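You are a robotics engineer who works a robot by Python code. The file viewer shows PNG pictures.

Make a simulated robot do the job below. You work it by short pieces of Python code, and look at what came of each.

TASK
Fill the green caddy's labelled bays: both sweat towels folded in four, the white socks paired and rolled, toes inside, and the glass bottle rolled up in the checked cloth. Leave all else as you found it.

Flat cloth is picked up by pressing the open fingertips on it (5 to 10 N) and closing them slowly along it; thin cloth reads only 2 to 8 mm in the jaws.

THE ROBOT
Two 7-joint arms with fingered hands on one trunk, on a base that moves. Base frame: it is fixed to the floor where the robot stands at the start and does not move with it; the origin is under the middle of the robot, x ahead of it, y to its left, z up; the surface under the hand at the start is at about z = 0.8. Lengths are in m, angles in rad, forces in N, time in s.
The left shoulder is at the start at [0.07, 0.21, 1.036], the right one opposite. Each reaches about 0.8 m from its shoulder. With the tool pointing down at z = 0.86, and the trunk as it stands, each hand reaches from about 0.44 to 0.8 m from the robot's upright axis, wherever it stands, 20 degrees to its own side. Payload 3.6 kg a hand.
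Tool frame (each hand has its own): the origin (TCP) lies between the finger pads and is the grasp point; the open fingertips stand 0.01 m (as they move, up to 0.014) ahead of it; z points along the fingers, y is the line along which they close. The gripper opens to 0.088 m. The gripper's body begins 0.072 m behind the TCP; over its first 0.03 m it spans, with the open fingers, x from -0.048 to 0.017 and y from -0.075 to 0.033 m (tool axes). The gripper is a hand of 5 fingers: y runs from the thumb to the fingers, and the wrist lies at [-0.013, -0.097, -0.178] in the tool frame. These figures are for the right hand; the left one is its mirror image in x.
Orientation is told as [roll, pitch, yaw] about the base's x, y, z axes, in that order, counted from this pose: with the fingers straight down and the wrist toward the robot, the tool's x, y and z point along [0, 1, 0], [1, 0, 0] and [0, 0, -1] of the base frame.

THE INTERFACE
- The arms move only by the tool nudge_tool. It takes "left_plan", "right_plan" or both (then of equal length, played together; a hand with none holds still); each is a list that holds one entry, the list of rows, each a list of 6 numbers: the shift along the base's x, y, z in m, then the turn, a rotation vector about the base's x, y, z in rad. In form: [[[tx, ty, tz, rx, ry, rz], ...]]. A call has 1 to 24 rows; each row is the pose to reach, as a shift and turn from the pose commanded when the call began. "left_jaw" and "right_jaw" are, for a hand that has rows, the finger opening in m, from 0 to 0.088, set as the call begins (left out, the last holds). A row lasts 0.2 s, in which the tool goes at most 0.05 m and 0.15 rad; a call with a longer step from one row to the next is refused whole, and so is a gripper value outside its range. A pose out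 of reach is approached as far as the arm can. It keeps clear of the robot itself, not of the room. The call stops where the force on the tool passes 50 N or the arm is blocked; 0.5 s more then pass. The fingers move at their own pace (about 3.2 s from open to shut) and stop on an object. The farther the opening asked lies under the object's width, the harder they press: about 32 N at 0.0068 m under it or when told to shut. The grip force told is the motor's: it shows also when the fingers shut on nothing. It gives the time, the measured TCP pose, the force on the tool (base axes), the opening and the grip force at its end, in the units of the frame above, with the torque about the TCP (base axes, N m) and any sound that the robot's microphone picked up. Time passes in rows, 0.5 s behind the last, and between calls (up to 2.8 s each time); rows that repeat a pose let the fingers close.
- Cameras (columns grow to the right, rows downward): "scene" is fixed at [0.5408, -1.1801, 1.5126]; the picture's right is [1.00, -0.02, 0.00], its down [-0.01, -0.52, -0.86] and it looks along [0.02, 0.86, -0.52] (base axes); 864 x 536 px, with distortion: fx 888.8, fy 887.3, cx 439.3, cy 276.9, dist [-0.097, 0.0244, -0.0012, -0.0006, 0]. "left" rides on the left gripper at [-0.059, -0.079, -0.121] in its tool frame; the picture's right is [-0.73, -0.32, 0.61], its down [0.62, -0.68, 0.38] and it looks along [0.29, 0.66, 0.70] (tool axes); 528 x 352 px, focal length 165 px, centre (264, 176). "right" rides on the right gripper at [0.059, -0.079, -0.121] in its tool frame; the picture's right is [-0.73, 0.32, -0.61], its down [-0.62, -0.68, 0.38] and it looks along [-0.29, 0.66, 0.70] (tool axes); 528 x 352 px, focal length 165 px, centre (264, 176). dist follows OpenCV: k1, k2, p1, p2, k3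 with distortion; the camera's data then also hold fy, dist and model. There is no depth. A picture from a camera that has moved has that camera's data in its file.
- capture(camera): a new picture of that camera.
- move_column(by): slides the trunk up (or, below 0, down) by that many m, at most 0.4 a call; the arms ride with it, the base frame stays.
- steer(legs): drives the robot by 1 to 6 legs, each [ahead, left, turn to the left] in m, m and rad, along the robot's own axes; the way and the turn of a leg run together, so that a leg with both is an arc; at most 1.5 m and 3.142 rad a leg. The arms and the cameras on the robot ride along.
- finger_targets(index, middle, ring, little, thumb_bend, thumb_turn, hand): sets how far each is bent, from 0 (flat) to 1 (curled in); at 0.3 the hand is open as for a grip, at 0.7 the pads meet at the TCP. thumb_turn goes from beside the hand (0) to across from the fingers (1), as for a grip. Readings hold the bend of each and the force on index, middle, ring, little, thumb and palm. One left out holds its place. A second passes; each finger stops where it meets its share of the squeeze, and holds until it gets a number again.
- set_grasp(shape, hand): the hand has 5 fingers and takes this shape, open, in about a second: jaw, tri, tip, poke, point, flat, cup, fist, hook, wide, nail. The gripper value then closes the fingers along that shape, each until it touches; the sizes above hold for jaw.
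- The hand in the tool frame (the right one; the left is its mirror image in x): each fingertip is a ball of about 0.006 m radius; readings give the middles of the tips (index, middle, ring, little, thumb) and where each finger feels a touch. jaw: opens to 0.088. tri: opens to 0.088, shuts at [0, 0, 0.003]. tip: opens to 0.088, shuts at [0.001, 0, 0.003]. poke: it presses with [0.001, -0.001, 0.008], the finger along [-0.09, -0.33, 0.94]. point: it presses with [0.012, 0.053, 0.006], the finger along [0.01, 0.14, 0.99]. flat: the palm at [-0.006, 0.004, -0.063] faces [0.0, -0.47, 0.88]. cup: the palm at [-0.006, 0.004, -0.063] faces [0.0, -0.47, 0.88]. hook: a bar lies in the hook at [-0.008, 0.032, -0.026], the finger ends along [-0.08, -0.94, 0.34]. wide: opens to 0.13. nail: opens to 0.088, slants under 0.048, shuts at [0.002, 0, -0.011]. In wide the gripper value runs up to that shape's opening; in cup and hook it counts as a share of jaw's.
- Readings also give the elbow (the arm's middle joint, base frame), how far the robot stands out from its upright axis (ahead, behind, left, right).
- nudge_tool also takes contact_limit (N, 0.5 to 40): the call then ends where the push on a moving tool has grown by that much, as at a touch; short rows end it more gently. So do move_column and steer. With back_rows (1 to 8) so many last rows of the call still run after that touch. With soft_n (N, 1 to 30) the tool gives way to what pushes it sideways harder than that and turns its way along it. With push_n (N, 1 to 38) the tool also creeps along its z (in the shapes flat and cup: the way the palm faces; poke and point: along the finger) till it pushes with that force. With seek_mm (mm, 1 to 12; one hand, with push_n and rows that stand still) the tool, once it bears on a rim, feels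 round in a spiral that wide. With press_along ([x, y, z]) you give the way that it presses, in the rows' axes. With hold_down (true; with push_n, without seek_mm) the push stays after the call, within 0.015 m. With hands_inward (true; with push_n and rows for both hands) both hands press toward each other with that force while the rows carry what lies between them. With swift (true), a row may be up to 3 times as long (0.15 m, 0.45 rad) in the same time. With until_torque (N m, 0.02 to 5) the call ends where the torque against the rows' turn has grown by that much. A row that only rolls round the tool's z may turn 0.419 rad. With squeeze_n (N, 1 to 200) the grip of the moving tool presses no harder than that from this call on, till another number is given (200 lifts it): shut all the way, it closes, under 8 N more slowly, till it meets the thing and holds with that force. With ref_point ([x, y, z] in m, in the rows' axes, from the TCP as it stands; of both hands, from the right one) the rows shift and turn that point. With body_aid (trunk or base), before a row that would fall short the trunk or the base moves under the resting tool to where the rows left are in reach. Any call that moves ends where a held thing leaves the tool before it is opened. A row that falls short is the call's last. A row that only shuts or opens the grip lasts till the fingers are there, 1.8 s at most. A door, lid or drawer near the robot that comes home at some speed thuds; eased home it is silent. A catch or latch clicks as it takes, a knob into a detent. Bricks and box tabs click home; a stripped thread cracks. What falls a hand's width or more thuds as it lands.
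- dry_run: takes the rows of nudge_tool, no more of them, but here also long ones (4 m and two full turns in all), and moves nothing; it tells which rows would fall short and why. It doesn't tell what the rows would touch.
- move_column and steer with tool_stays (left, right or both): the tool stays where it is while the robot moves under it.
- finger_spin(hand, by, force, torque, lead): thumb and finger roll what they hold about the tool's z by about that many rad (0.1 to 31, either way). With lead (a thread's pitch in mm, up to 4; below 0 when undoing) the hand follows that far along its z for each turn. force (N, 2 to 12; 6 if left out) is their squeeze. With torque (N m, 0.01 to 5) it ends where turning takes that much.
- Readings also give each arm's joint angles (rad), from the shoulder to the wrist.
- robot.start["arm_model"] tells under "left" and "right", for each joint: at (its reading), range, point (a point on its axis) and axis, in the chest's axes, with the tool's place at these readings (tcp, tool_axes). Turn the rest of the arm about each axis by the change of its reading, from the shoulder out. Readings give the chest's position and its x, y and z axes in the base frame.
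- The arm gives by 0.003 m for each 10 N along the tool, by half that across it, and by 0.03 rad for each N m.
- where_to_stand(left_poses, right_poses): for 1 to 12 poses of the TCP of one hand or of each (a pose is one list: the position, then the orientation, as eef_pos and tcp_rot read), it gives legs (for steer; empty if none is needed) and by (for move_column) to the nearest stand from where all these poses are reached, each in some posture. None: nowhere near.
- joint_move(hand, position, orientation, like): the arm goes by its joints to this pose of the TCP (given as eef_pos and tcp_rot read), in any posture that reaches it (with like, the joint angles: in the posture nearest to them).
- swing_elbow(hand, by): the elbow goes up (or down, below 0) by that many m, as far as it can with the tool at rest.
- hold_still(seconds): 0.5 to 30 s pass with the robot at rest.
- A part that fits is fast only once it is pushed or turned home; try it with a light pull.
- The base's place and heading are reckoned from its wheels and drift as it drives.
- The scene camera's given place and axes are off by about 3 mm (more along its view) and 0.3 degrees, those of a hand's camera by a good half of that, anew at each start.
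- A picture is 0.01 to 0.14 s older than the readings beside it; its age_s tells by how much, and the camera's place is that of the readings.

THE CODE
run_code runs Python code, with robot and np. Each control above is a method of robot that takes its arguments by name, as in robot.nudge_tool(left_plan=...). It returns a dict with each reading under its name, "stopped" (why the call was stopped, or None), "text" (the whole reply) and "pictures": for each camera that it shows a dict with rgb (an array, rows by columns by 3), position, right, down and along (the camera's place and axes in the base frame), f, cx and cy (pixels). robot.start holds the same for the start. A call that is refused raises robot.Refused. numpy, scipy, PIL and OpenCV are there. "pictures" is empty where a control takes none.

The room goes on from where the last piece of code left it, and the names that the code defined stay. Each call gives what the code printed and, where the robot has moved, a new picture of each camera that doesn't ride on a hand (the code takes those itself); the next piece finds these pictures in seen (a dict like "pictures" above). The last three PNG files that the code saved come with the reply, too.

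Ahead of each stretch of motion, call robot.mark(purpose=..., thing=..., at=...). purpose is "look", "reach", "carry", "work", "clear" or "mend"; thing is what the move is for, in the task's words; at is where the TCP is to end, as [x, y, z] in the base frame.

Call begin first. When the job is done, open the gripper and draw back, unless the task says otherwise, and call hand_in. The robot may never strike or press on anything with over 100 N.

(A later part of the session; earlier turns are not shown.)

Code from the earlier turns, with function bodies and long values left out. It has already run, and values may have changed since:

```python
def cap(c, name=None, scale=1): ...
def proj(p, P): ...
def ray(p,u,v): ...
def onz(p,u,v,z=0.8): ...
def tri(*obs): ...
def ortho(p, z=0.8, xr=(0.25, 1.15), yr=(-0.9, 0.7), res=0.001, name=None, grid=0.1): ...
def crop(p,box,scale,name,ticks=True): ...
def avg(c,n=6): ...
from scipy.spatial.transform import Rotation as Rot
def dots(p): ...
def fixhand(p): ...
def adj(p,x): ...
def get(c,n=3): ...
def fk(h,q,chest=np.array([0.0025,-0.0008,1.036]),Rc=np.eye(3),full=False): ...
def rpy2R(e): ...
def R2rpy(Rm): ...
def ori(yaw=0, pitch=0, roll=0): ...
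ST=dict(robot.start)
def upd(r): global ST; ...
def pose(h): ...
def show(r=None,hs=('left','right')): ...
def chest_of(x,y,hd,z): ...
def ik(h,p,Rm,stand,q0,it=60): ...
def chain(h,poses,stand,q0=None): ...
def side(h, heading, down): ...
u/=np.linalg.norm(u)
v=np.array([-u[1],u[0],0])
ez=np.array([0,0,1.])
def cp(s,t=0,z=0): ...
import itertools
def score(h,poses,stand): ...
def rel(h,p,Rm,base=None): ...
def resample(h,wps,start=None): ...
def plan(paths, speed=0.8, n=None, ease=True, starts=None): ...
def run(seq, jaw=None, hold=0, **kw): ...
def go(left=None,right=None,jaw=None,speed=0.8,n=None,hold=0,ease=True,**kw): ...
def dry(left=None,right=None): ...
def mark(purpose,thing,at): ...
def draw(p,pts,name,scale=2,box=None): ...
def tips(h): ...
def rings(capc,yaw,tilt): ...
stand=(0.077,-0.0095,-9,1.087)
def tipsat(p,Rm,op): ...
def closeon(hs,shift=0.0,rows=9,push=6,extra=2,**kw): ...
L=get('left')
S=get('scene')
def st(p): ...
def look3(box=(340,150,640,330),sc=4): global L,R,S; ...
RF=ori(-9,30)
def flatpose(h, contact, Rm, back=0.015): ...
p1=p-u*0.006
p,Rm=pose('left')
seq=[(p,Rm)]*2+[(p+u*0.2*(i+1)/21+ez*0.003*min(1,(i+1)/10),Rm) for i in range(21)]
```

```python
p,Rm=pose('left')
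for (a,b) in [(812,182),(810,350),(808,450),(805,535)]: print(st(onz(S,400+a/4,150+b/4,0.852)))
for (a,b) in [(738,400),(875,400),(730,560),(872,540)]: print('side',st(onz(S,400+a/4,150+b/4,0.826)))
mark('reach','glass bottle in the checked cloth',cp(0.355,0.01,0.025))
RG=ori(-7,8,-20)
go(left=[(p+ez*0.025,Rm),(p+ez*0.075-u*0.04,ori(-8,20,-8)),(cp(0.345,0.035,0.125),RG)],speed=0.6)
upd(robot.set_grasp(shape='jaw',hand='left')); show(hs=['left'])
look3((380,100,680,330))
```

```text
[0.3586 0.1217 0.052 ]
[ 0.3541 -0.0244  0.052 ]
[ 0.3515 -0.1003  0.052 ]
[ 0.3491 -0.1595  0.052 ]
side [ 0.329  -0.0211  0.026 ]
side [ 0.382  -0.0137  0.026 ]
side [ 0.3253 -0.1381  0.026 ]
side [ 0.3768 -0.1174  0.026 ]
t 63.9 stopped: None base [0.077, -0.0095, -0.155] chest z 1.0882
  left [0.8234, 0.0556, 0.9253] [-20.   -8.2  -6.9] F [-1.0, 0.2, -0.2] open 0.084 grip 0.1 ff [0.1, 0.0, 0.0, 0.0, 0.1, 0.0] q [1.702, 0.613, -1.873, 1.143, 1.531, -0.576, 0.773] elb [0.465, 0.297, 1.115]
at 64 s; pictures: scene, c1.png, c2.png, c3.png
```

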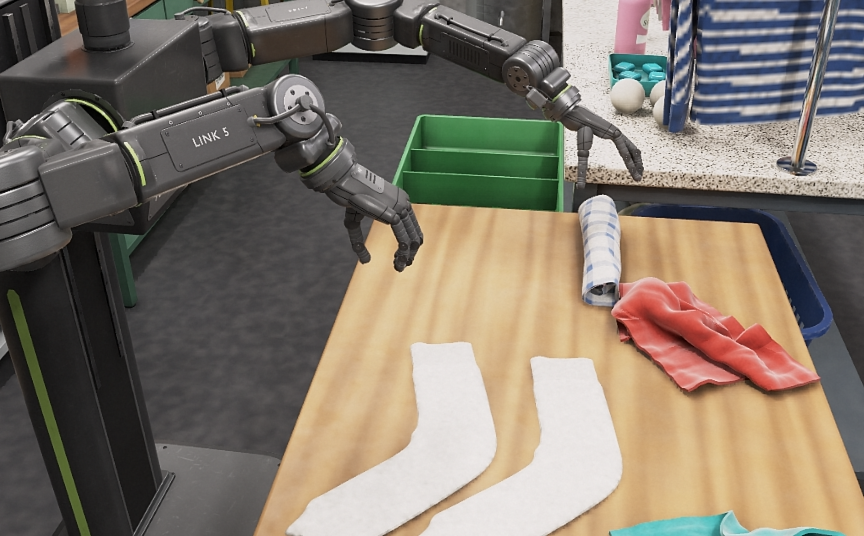

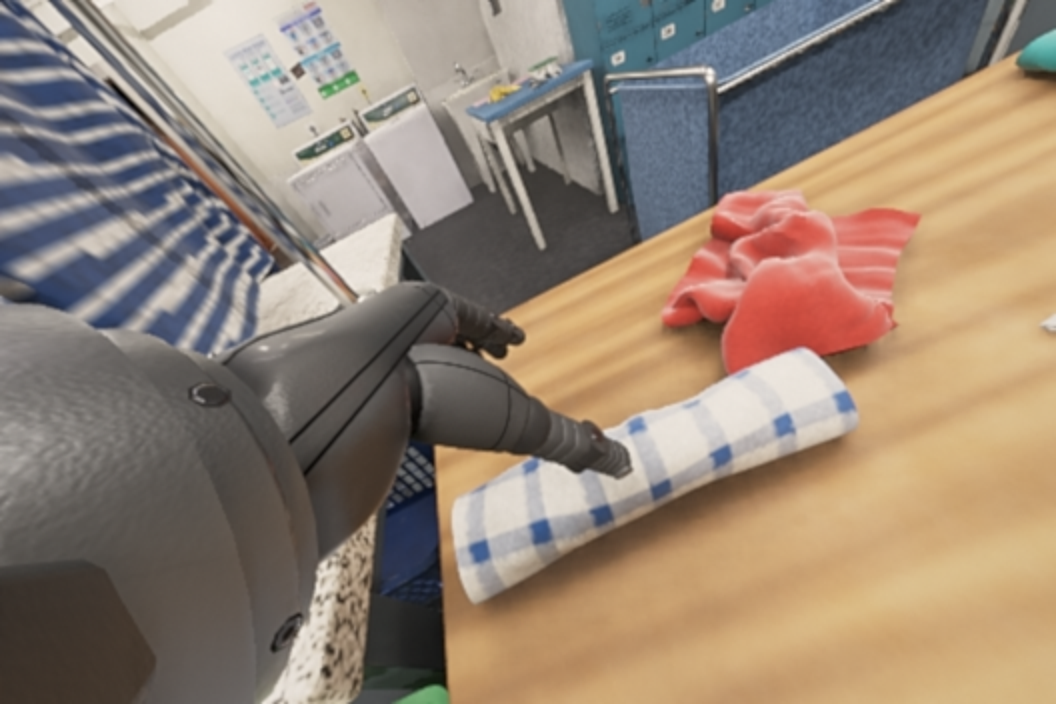

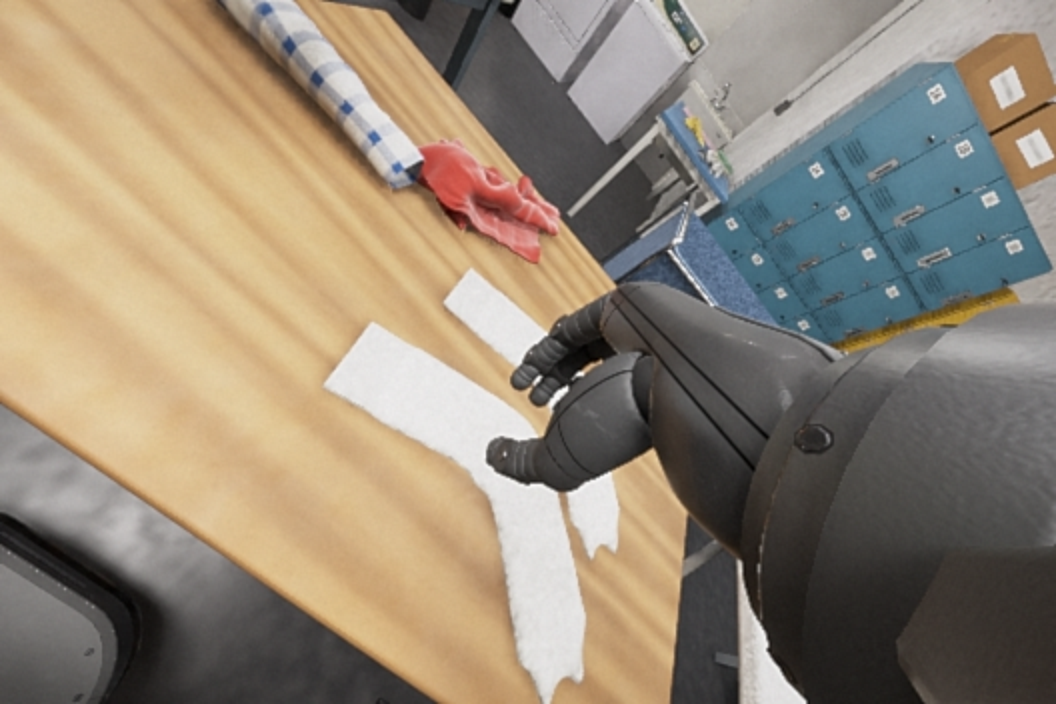

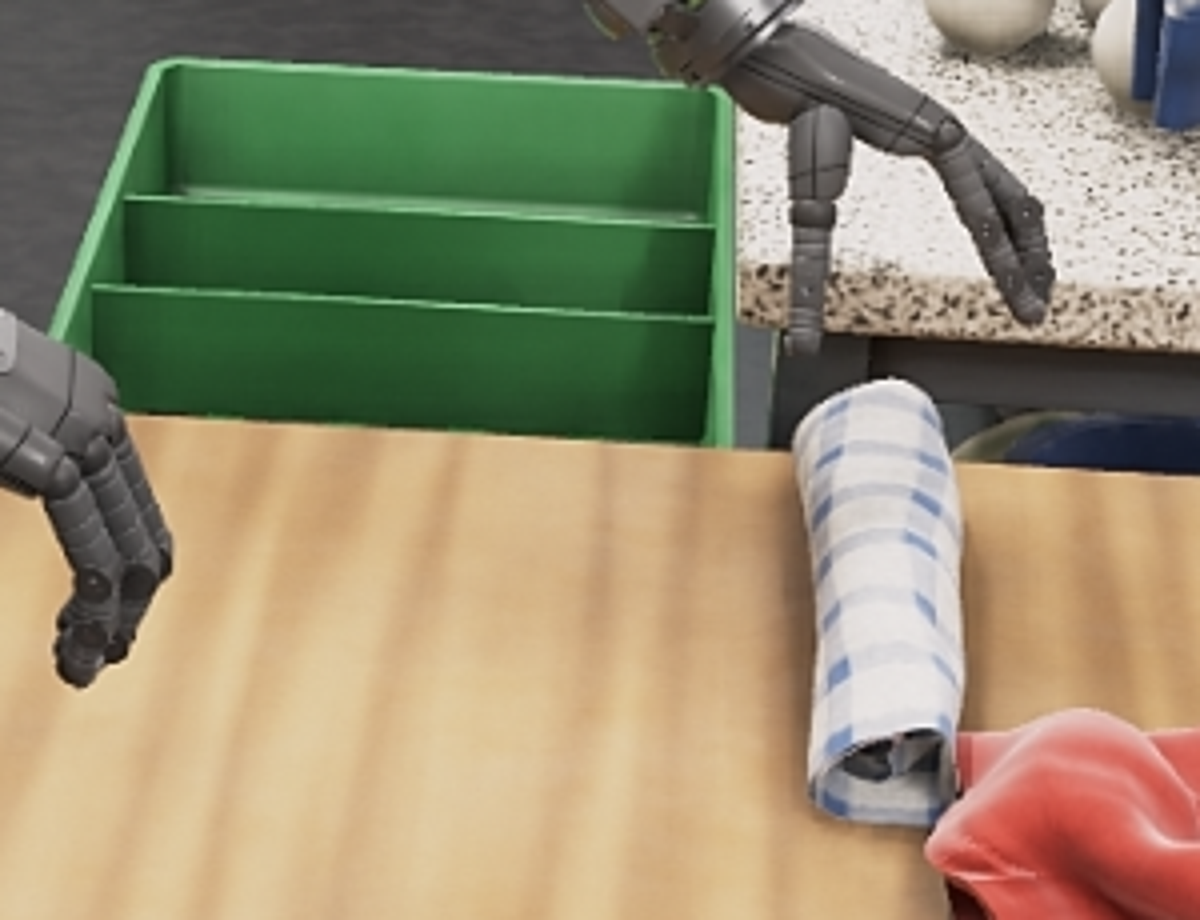

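```python
def sp(a,b,z,o=(380,100),sc=4): return onz(S,o[0]+a/sc-0.5,o[1]+b/sc-0.5,z)
for n,(a,b,z) in dict(rimL=(165,66,0.788),rimR=(712,92,0.788),d1L=(125,198,0.777),d1R=(713,226,0.777),d2L=(93,287,0.777),d2R=(713,320,0.777)).items():
    P=sp(a,b,z); print(n,P,st(P))
for z in (0.68,0.69,0.70): print(z,st(sp(185,188,z)),st(sp(695,212,z)))
print('counter',st(sp(745,265,0.87)),sp(745,265,0.87))
print('roll', [st(onz(L,a/2,b/2,0.828)) for a,b in [(462,545),(640,465),(832,385)]])
def best(h,poses,xs,ys,hds,zs,n=6):
    res=[]
    for sd in itertools.product(xs,ys,hds,zs):
        a=score(h,poses,sd); res.append((round(a.min(),2),sd,a.round(2)))
    res.sort(key=lambda r:-r[0])
    for r in res[:n]: print(r)
bay=cp(0.15,0.385,-0.085)
for Rb in (ori(-99,0,-20),ori(81,0,20)):
    print('--'); best('left',[(bay,Rb),(bay+ez*0.2,Rb)],(0.08,0.15),(-0.01,0.15,0.3),(-9,15),(1.0,1.09),4)
    print(score('left',[(bay,Rb),(bay+ez*0.2,Rb)],stand))
```

```text
rimL [0.5506 0.6656 0.788 ] [-0.0204  0.5947 -0.012 ]
rimR [0.8474 0.6238 0.788 ] [ 0.2792  0.5997 -0.012 ]
d1L [0.5288 0.5097 0.777 ] [-0.0176  0.4374 -0.023 ]
d1R [0.827  0.4701 0.777 ] [ 0.2831  0.4447 -0.023 ]
d2L [0.5135 0.4017 0.777 ] [-0.0159  0.3282 -0.023 ]
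d2R [0.8114 0.3595 0.777 ] [ 0.285  0.333 -0.023]
0.68 [-0.0217  0.6771 -0.12  ] [ 0.2755  0.6846 -0.12  ]
0.69 [-0.0183  0.6541 -0.11  ] [ 0.2753  0.6616 -0.11  ]
0.7 [-0.0149  0.6312 -0.1   ] [ 0.2751  0.6385 -0.1   ]
counter [0.2946 0.1926 0.07  ] [0.799  0.2193 0.87  ]
roll [array([0.3482, 0.128 , 0.028 ]), array([ 0.3484, -0.0033,  0.028 ]), array([ 0.345 , -0.1314,  0.028 ])]
--
(np.float64(-0.35), (0.15, 0.3, -9, 1.09), array([ 0.14, -0.35]))
(np.float64(-0.89), (0.15, 0.3, -9, 1.0), array([ 0.11, -0.89]))
(np.float64(-1.41), (0.15, 0.15, -9, 1.09), array([-0.58, -1.41]))
(np.float64(-1.74), (0.08, 0.3, 15, 1.0), array([-1.34, -1.74]))
[-1.5748 -2.9642]
--
(np.float64(0.16), (0.15, -0.01, -9, 1.09), array([0.26, 0.16]))
(np.float64(0.13), (0.15, -0.01, -9, 1.0), array([0.19, 0.13]))
(np.float64(0.1), (0.08, -0.01, -9, 1.09), array([0.11, 0.1 ]))
(np.float64(-0.04), (0.08, -0.01, -9, 1.0), array([ 0.15, -0.04]))
[0.1006 0.0869]
at 64 s; pictures: none, as the robot has not moved
```

```python
RG=ori(-9,3,-12); G=cp(0.351,0.006,0.0225)
def turn(Rm,deg): return Rot.from_euler('z',deg,degrees=True).as_matrix()@Rm
bay=cp(0.132,0.386,-0.06)
dry(left=[(G,RG),(G+ez*0.09,RG),(cp(0.22,0.18,0.14),turn(RG,40)),(cp(0.14,0.35,0.12),turn(RG,85)),(bay+ez*0.1,turn(RG,89)),(bay,turn(RG,89))])
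print(score('left',[(bay,turn(RG,89)),(bay+ez*0.18,turn(RG,89))],stand))
best('left',[(bay,turn(RG,89)),(bay+ez*0.18,turn(RG,89))],(0.08,0.15),(-0.1,-0.01,0.1),(-9,15),(1.09,),6)
```

```text
every row is in reach
[0.2816 0.1484]
(np.float64(0.32), (0.08, -0.1, -9, 1.09), array([0.32, 0.33]))
(np.float64(0.3), (0.15, -0.1, -9, 1.09), array([0.3 , 0.33]))
(np.float64(0.15), (0.08, -0.01, -9, 1.09), array([0.28, 0.15]))
(np.float64(0.14), (0.08, -0.1, 15, 1.09), array([0.35, 0.14]))
(np.float64(0.08), (0.15, -0.1, 15, 1.09), array([0.22, 0.08]))
(np.float64(0.07), (0.08, -0.01, 15, 1.09), array([0.21, 0.07]))
at 64 s; pictures: scene
```

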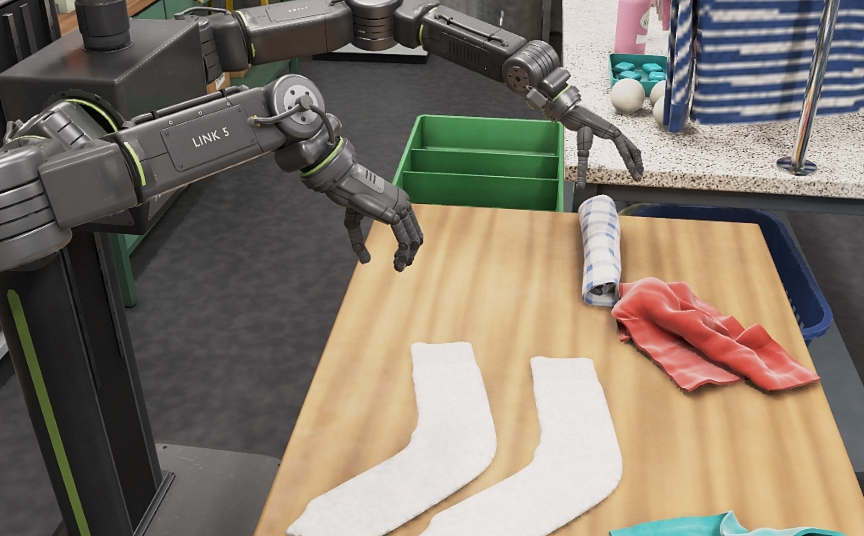

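```python
mark('reach','glass bottle in the checked cloth',G)
go(left=[(G+[0,0.008,0.05],RG),(G,RG)],jaw={'left':0.078},speed=0.5)
run({'left':[(G,RG)]*7},jaw={'left':0.0},squeeze_n=24); show(hs=['left']); print(ST['left_fingertips'])
mark('carry','glass bottle in the checked cloth',bay)
go(left=[(G+ez*0.03-u*0.005,RG),(G+ez*0.085-u*0.04+v*0.02,turn(RG,6))],speed=0.5); show(hs=['left'])
look3((380,100,680,330))
```

```text
t 68.5 stopped: None base [0.077, -0.0095, -0.155] chest z 1.0875
  left [0.8248, 0.0269, 0.8233] [-12.1  -3.1  -9. ] F [-0.5, -0.3, 1.6] open 0.0437 grip 24.3 ff [0.1, 0.0, 0.1, 0.0, 0.0, 0.1] q [1.553, 0.403, -1.941, 0.906, 1.522, -0.565, 0.719] elb [0.482, 0.235, 1.072]
[[-0.0053, 0.0181, 0.0042], [0.0082, 0.0156, 0.0034], [0.0249, 0.0144, 0.0015], [0.0363, 0.0354, -0.0107], [-0.0016, -0.0434, 0.0012]]
t 70.1 stopped: None base [0.077, -0.0095, -0.155] chest z 1.087
  left [0.7894, 0.052, 0.907] [-12.   -2.8  -2.8] F [-0.4, -0.5, -2.5] open 0.0407 grip 23.9 ff [0.0, 0.0, 0.1, 0.1, 1.5, 0.1] q [1.806, 0.585, -2.018, 1.3, 1.36, -0.726, 1.082] elb [0.464, 0.291, 1.138]
at 70 s; pictures: scene, c1.png, c2.png, c3.png
```

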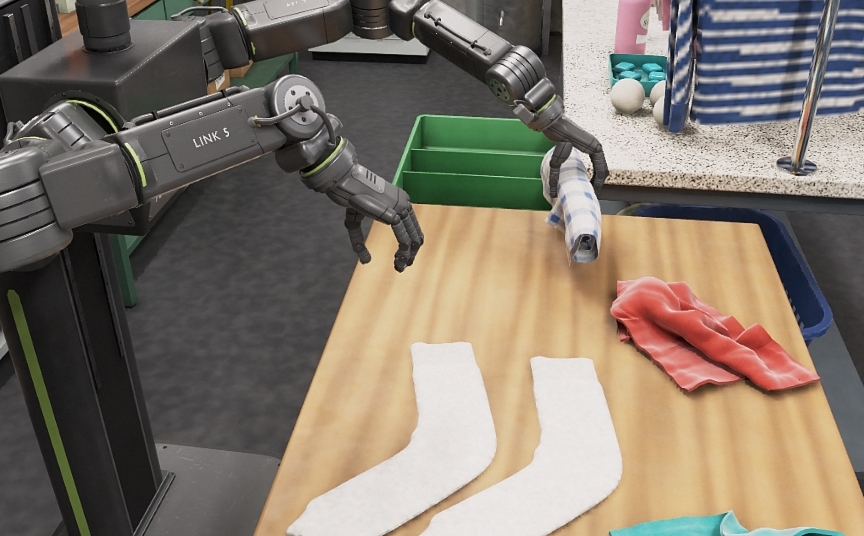

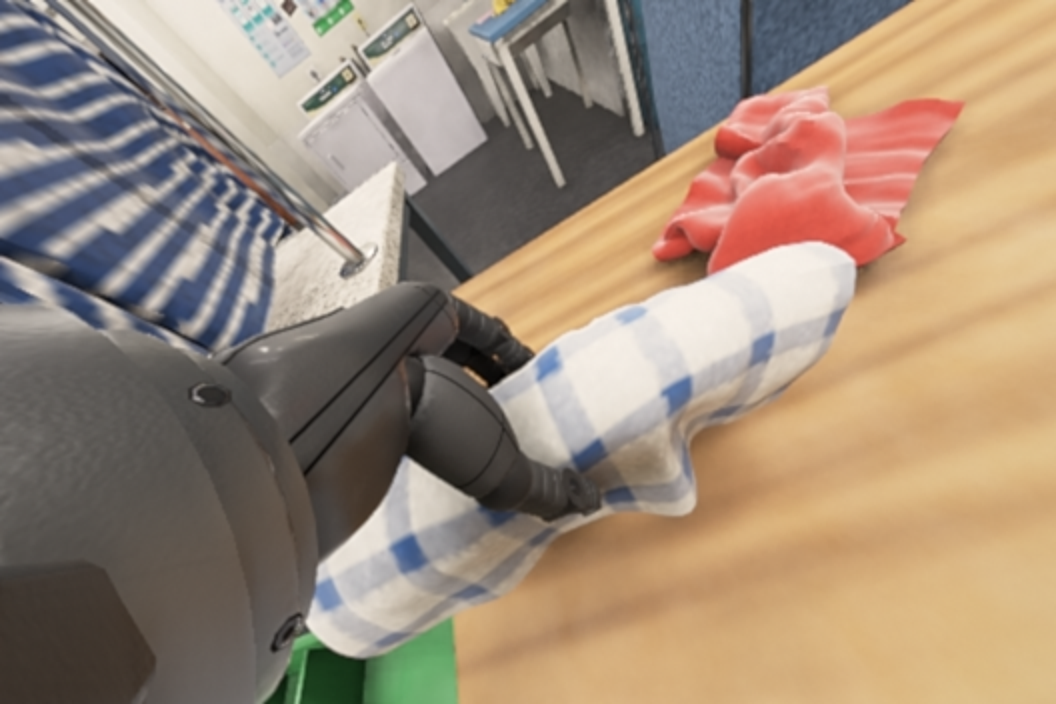

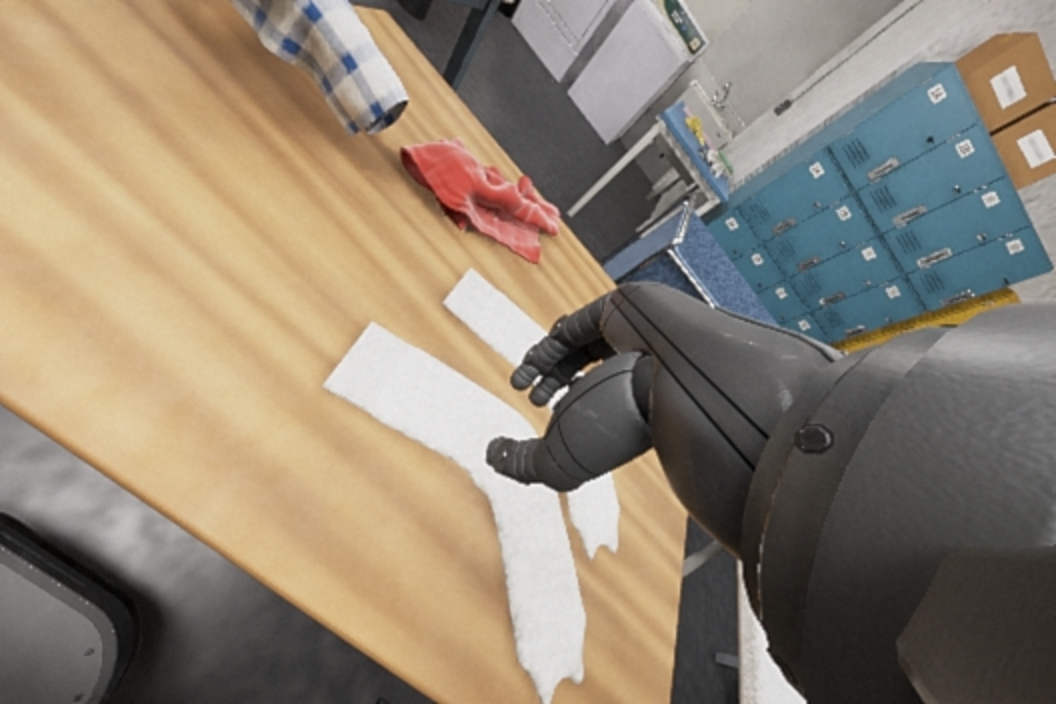

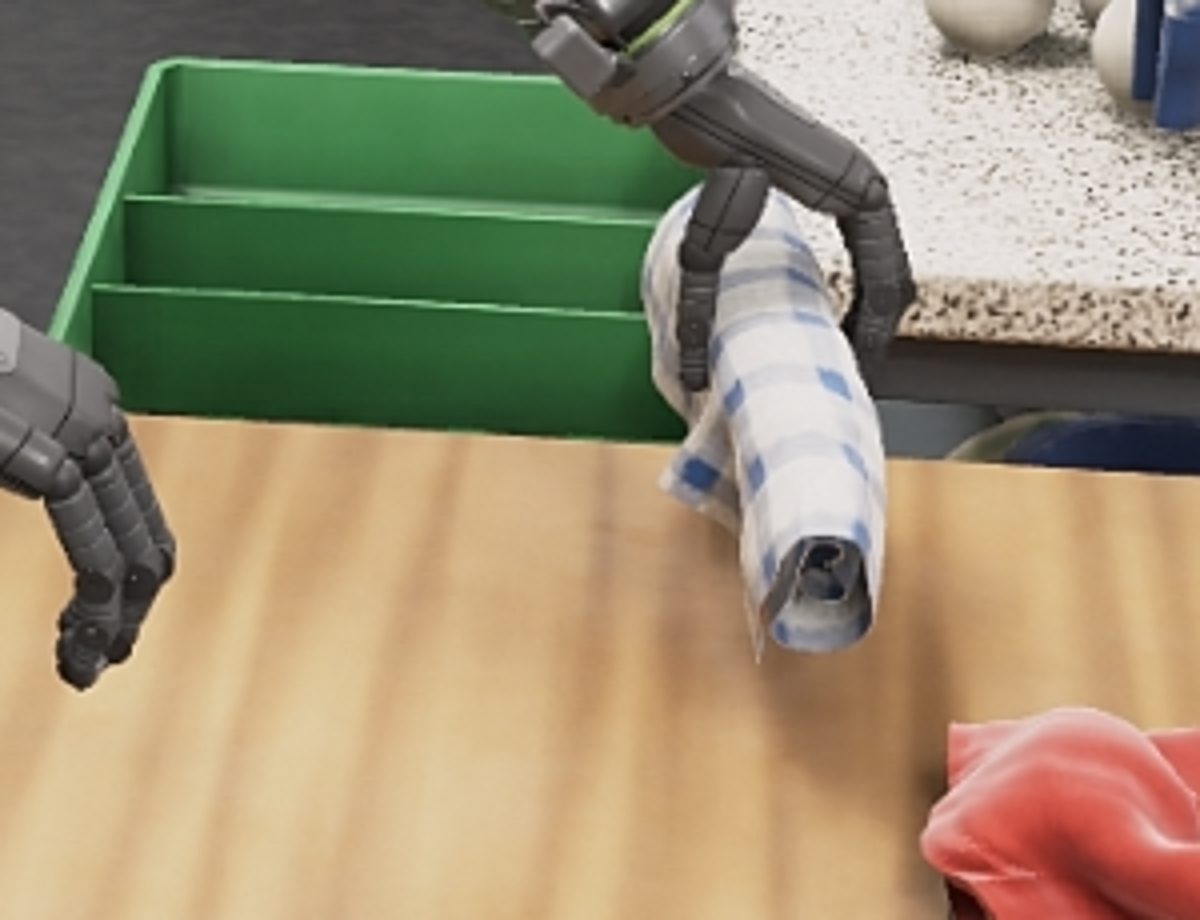

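```python
go(left=[(cp(0.21,0.17,0.125),turn(RG,40)),(cp(0.135,0.33,0.10),turn(RG,80))],speed=0.65); show(hs=['left'])
look3((380,20,680,260))
```

```text
t 74.6 stopped: None base [0.077, -0.0095, -0.155] chest z 1.0878
  left [0.663, 0.38, 0.9005] [-11.7  -3.   70.9] F [-0.3, -1.5, -2.8] open 0.0403 grip 24.6 ff [0.0, 0.1, 0.0, 0.0, 1.6, 0.0] q [2.154, 1.211, -2.353, 1.806, 0.979, -1.421, 2.117] elb [0.339, 0.445, 1.141]
at 75 s; pictures: scene, c1.png, c2.png, c3.png
```

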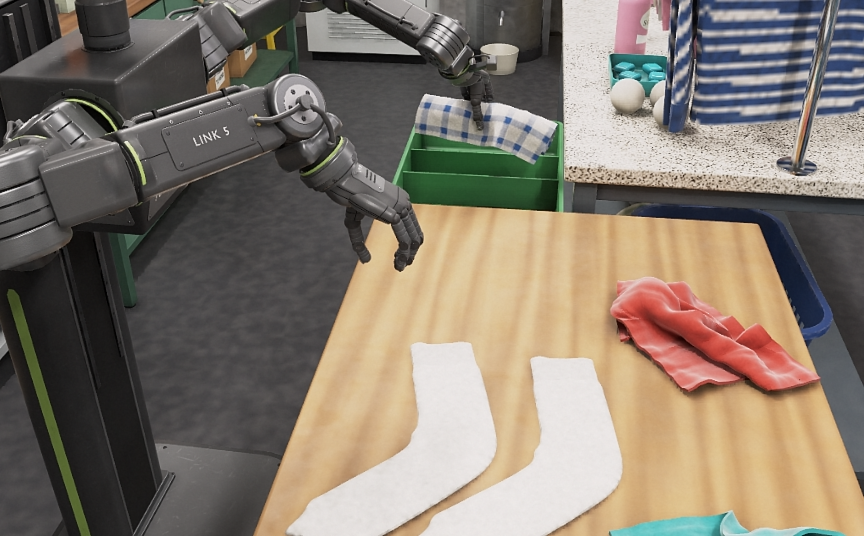

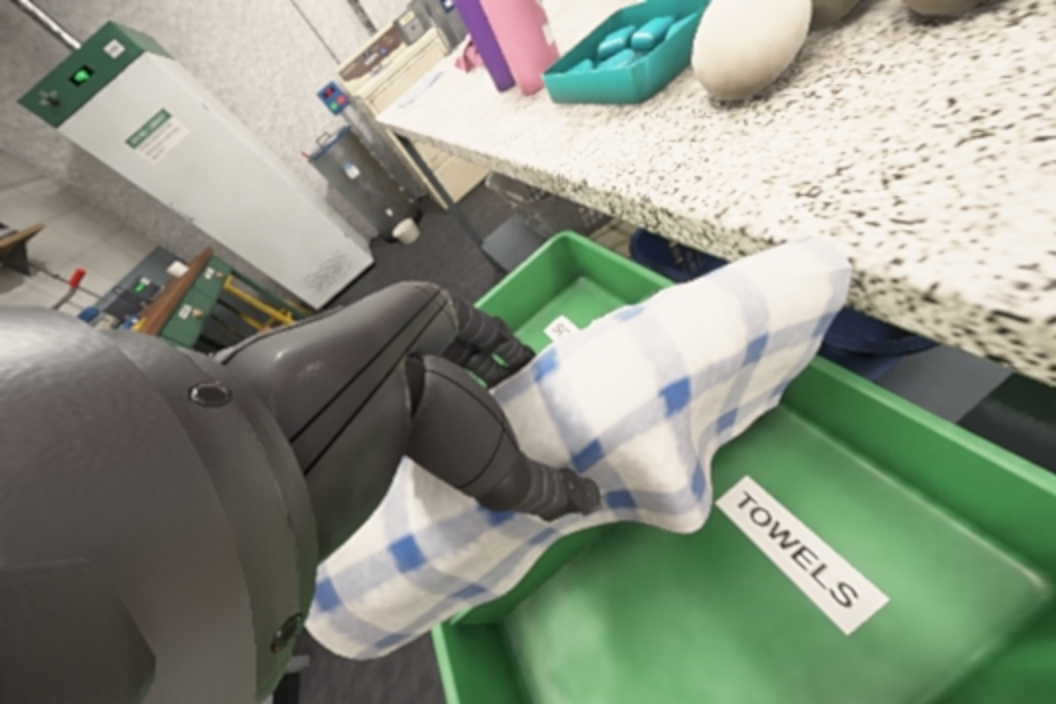

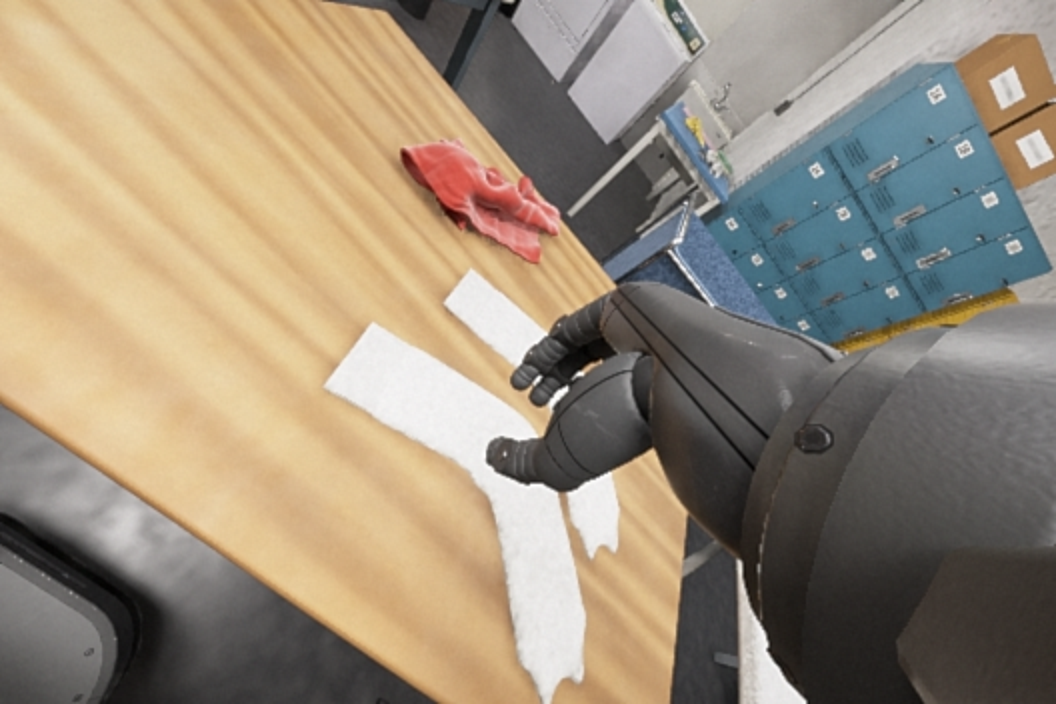

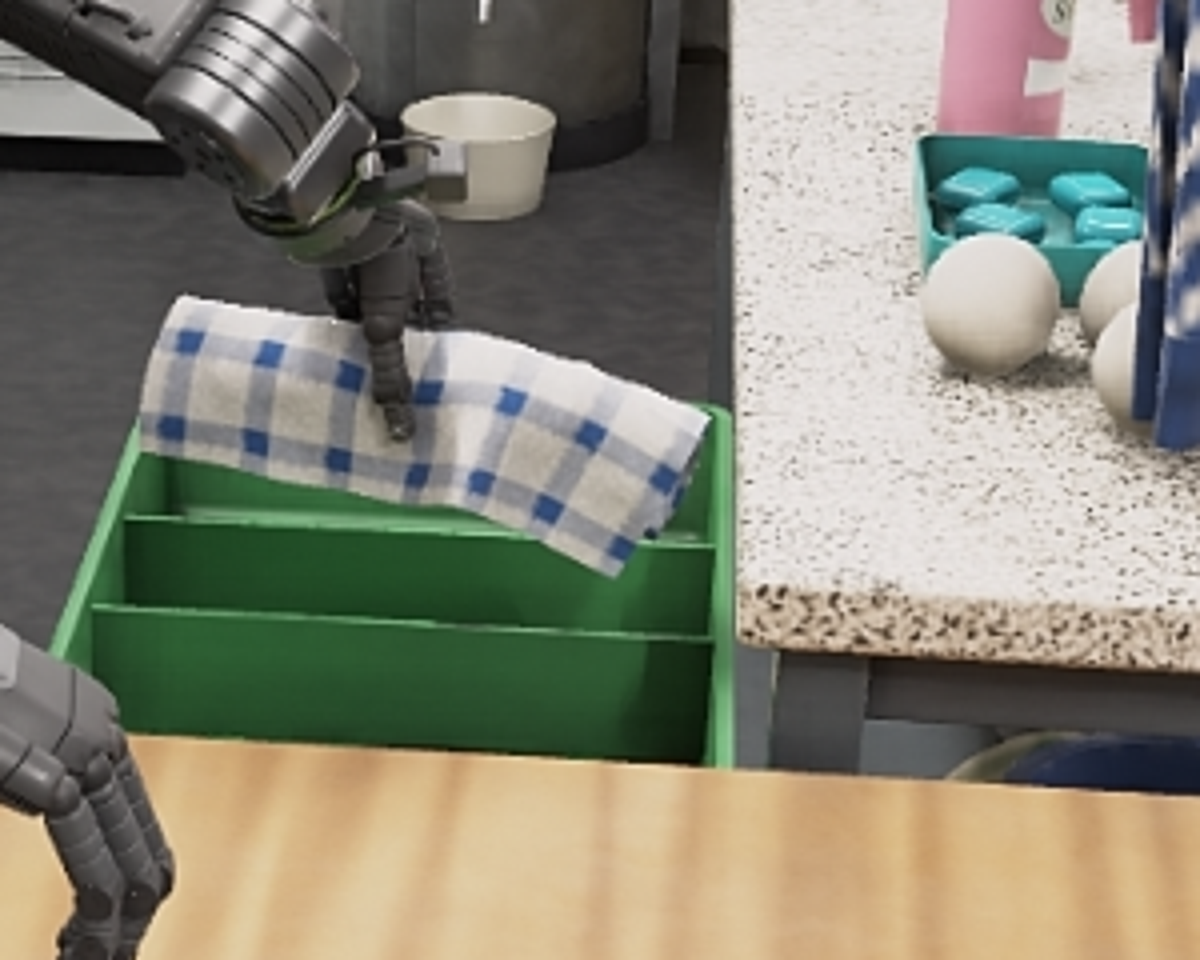

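```python
crop(L,(255,140,310,185),14,'c1.png')
X,r_=tri((S,558,122),(L,567/2-.5,235/2-.5)); print('rim',st(X),r_)
X,r_=tri((S,553.3,152.5),(L,580/2-.5,278/2-.5)); print('floor',st(X),r_)
def sc(a,b,o=(380,20),k=4): return (S,o[0]+a/k-.5,o[1]+b/k-.5)
for sa,la in [((188,342),(330,592)),((268,353),(405,553)),((510,403),(675,395)),((588,435),(757,352)),((430,392),(590,455))]:
    X,r_=tri(sc(*sa),(L,la[0]/2-.5,la[1]/2-.5)); print('dot',st(X),np.round(r_,4))
ortho(L,z=0.715,xr=(0.4,0.95),yr=(0.1,0.75),res=0.0008,name='c2.png',grid=0.05)
print(st(pose('left')[0]),[st(t) for t in tips('left')])
```

```text
rim [ 0.2791  0.596  -0.0109] [np.float64(0.0018178311624284422), np.float64(0.001817831162428453)]
floor [ 0.2729  0.6052 -0.0873] [np.float64(0.0026094594940992777), np.float64(0.0026094594940992747)]
dot [0.0337 0.3129 0.1219] [0. 0.]
dot [0.0714 0.3041 0.1226] [0.001 0.001]
dot [0.1833 0.2937 0.1073] [0.0012 0.0012]
dot [0.2198 0.2921 0.0944] [0.001 0.001]
dot [0.146  0.2947 0.1107] [0.0017 0.0017]
[0.1352 0.3301 0.1005] [array([0.1454, 0.3463, 0.0978]), array([0.129 , 0.3485, 0.0947]), array([0.1154, 0.35  , 0.0949]), array([0.1049, 0.3675, 0.1053]), array([0.1313, 0.2898, 0.0968])]
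at 75 s; pictures: c1.png, c2.png
```

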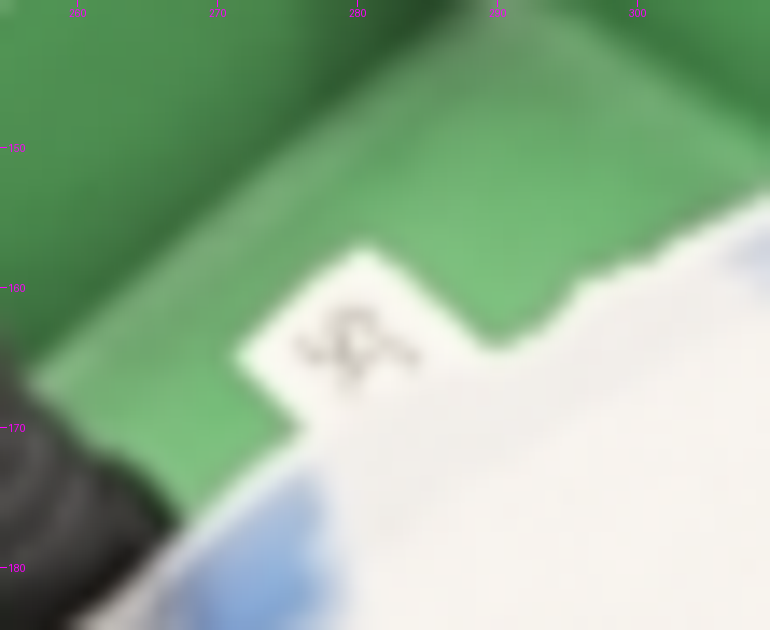

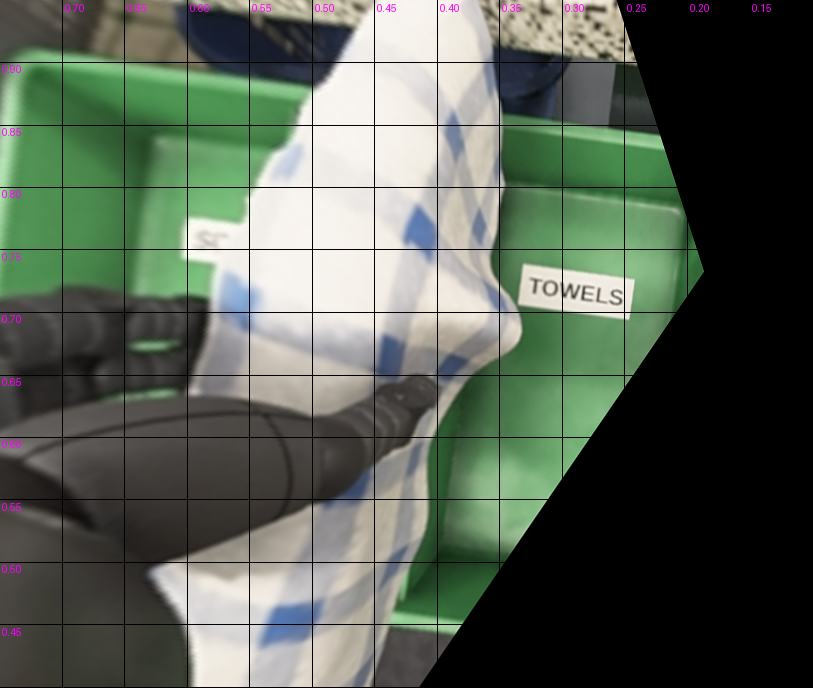

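```python
RBay=turn(RG,86)
dry(left=[(cp(0.13,0.394,0.04),RBay),(cp(0.13,0.394,-0.03),RBay),(cp(0.13,0.388,-0.068),RBay)])
mark('carry','glass bottle in the checked cloth',cp(0.13,0.388,-0.064))
go(left=[(cp(0.131,0.385,0.06),RBay),(cp(0.13,0.395,0.01),RBay),(cp(0.13,0.395,-0.03),RBay)],speed=0.5); show(hs=['left'])
look3((380,60,620,240),5)
```

```text
every row is in reach
t 76.7 stopped: None base [0.077, -0.0095, -0.155] chest z 1.0869
  left [0.6682, 0.4446, 0.7699] [-12.2  -3.   76.7] F [-0.8, -0.2, -1.0] open 0.0403 grip 24.4 ff [0.1, 0.0, 0.0, 0.1, 1.5, 0.0] q [1.669, 1.201, -2.194, 1.536, 0.824, -1.169, 2.255] elb [0.355, 0.44, 1.083]
at 77 s; pictures: scene, c1.png, c2.png, c3.png
```

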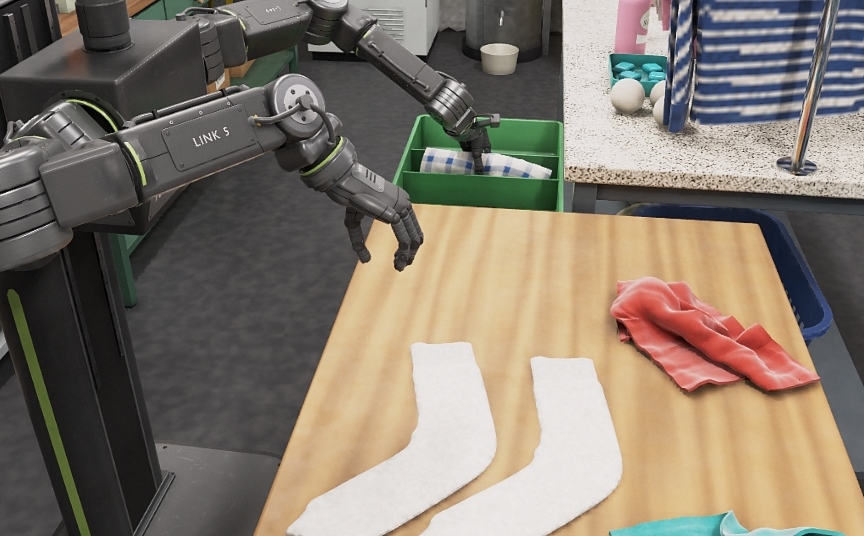

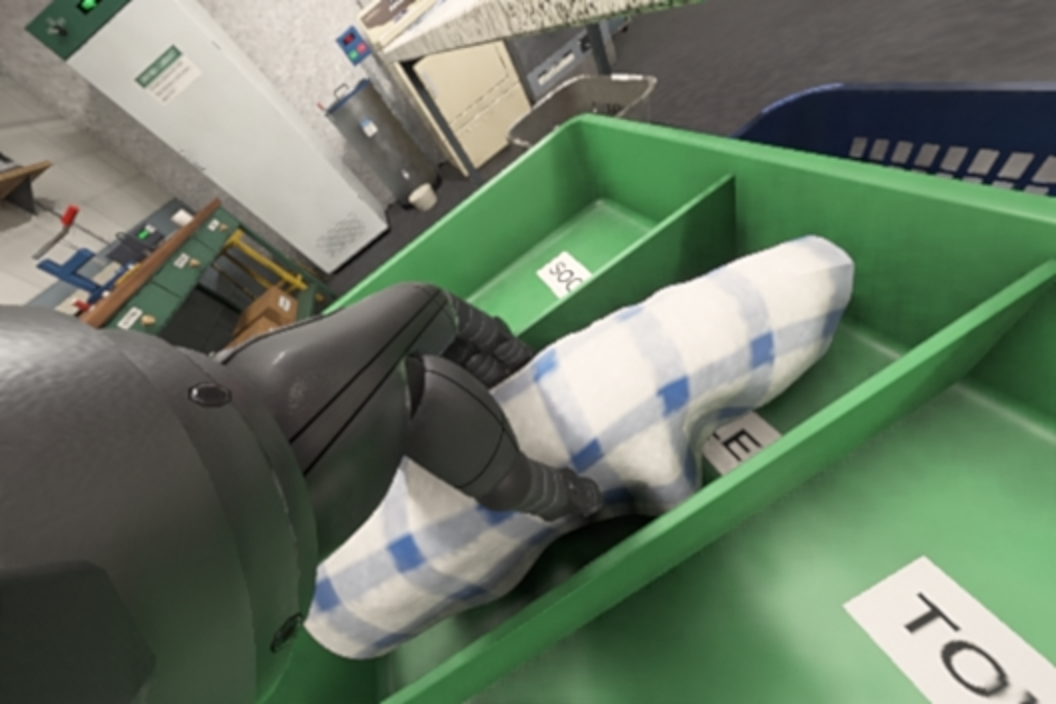

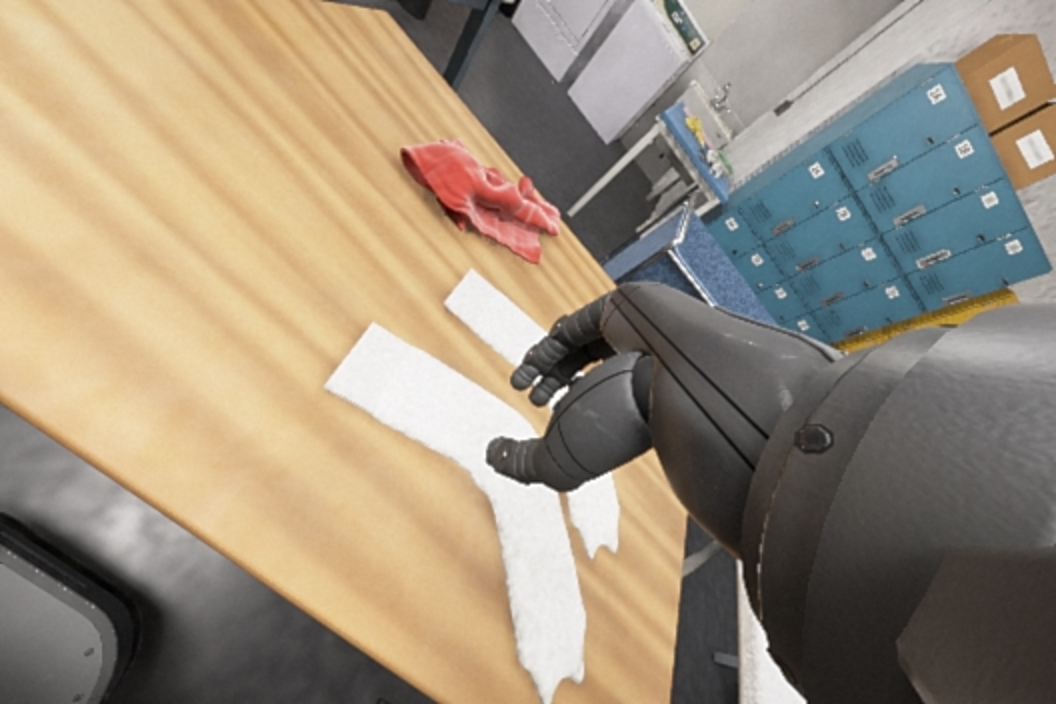

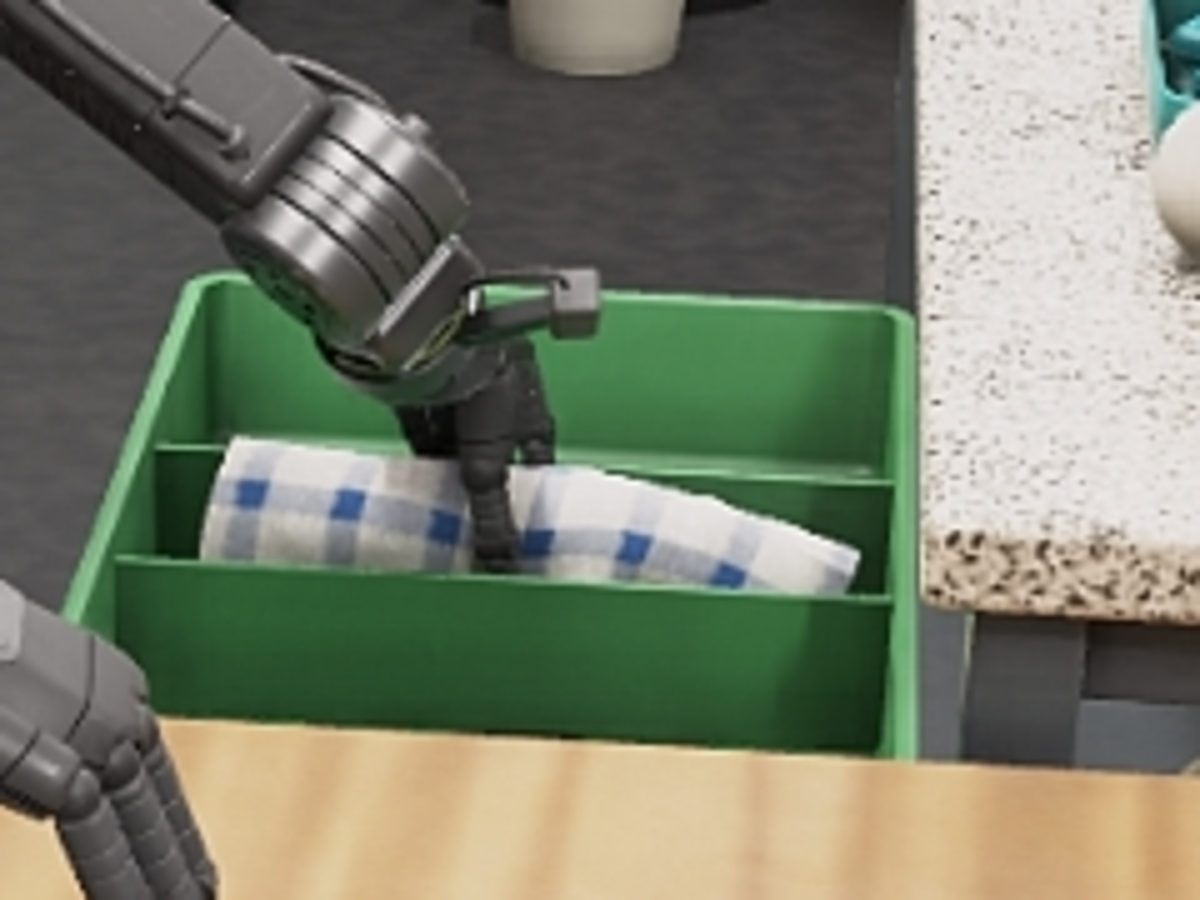

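```python
go(left=[(cp(0.128,0.392,-0.05),RBay),(cp(0.127,0.386,-0.072),RBay)],n=10,ease=False,contact_limit=4); show(hs=['left']); print(st(pose('left')[0]),ST['left_fingertips'])
look3((380,60,620,240),5)
```

```text
STOP stopped in row 10 (left hand): the force on the tool changed by as much as was asked; the commanded pose now lies on the row's line, as far along as the tool got
t 79.4 stopped: stopped in row 10 (left hand): the force on the tool changed by as much as was asked; the commanded pose now lies on the row's line, as far along as the tool got base [0.077, -0.0095, -0.155] chest z 1.0879
  left [0.664, 0.4381, 0.7356] [-11.8  -2.9  77.2] F [0.3, -1.1, -1.0] open 0.0388 grip 24.0 ff [0.0, 0.0, 0.0, 0.0, 1.6, 0.0] q [1.517, 1.164, -2.112, 1.492, 0.785, -1.147, 2.313] elb [0.363, 0.433, 1.065]
[ 0.1271  0.3877 -0.0644] [[-0.0079, 0.0181, 0.004], [0.0105, 0.0167, 0.0046], [0.0238, 0.0158, 0.0016], [0.035, 0.0317, -0.0105], [-0.0035, -0.0387, 0.0019]]
at 79 s; pictures: scene, c1.png, c2.png, c3.png
```

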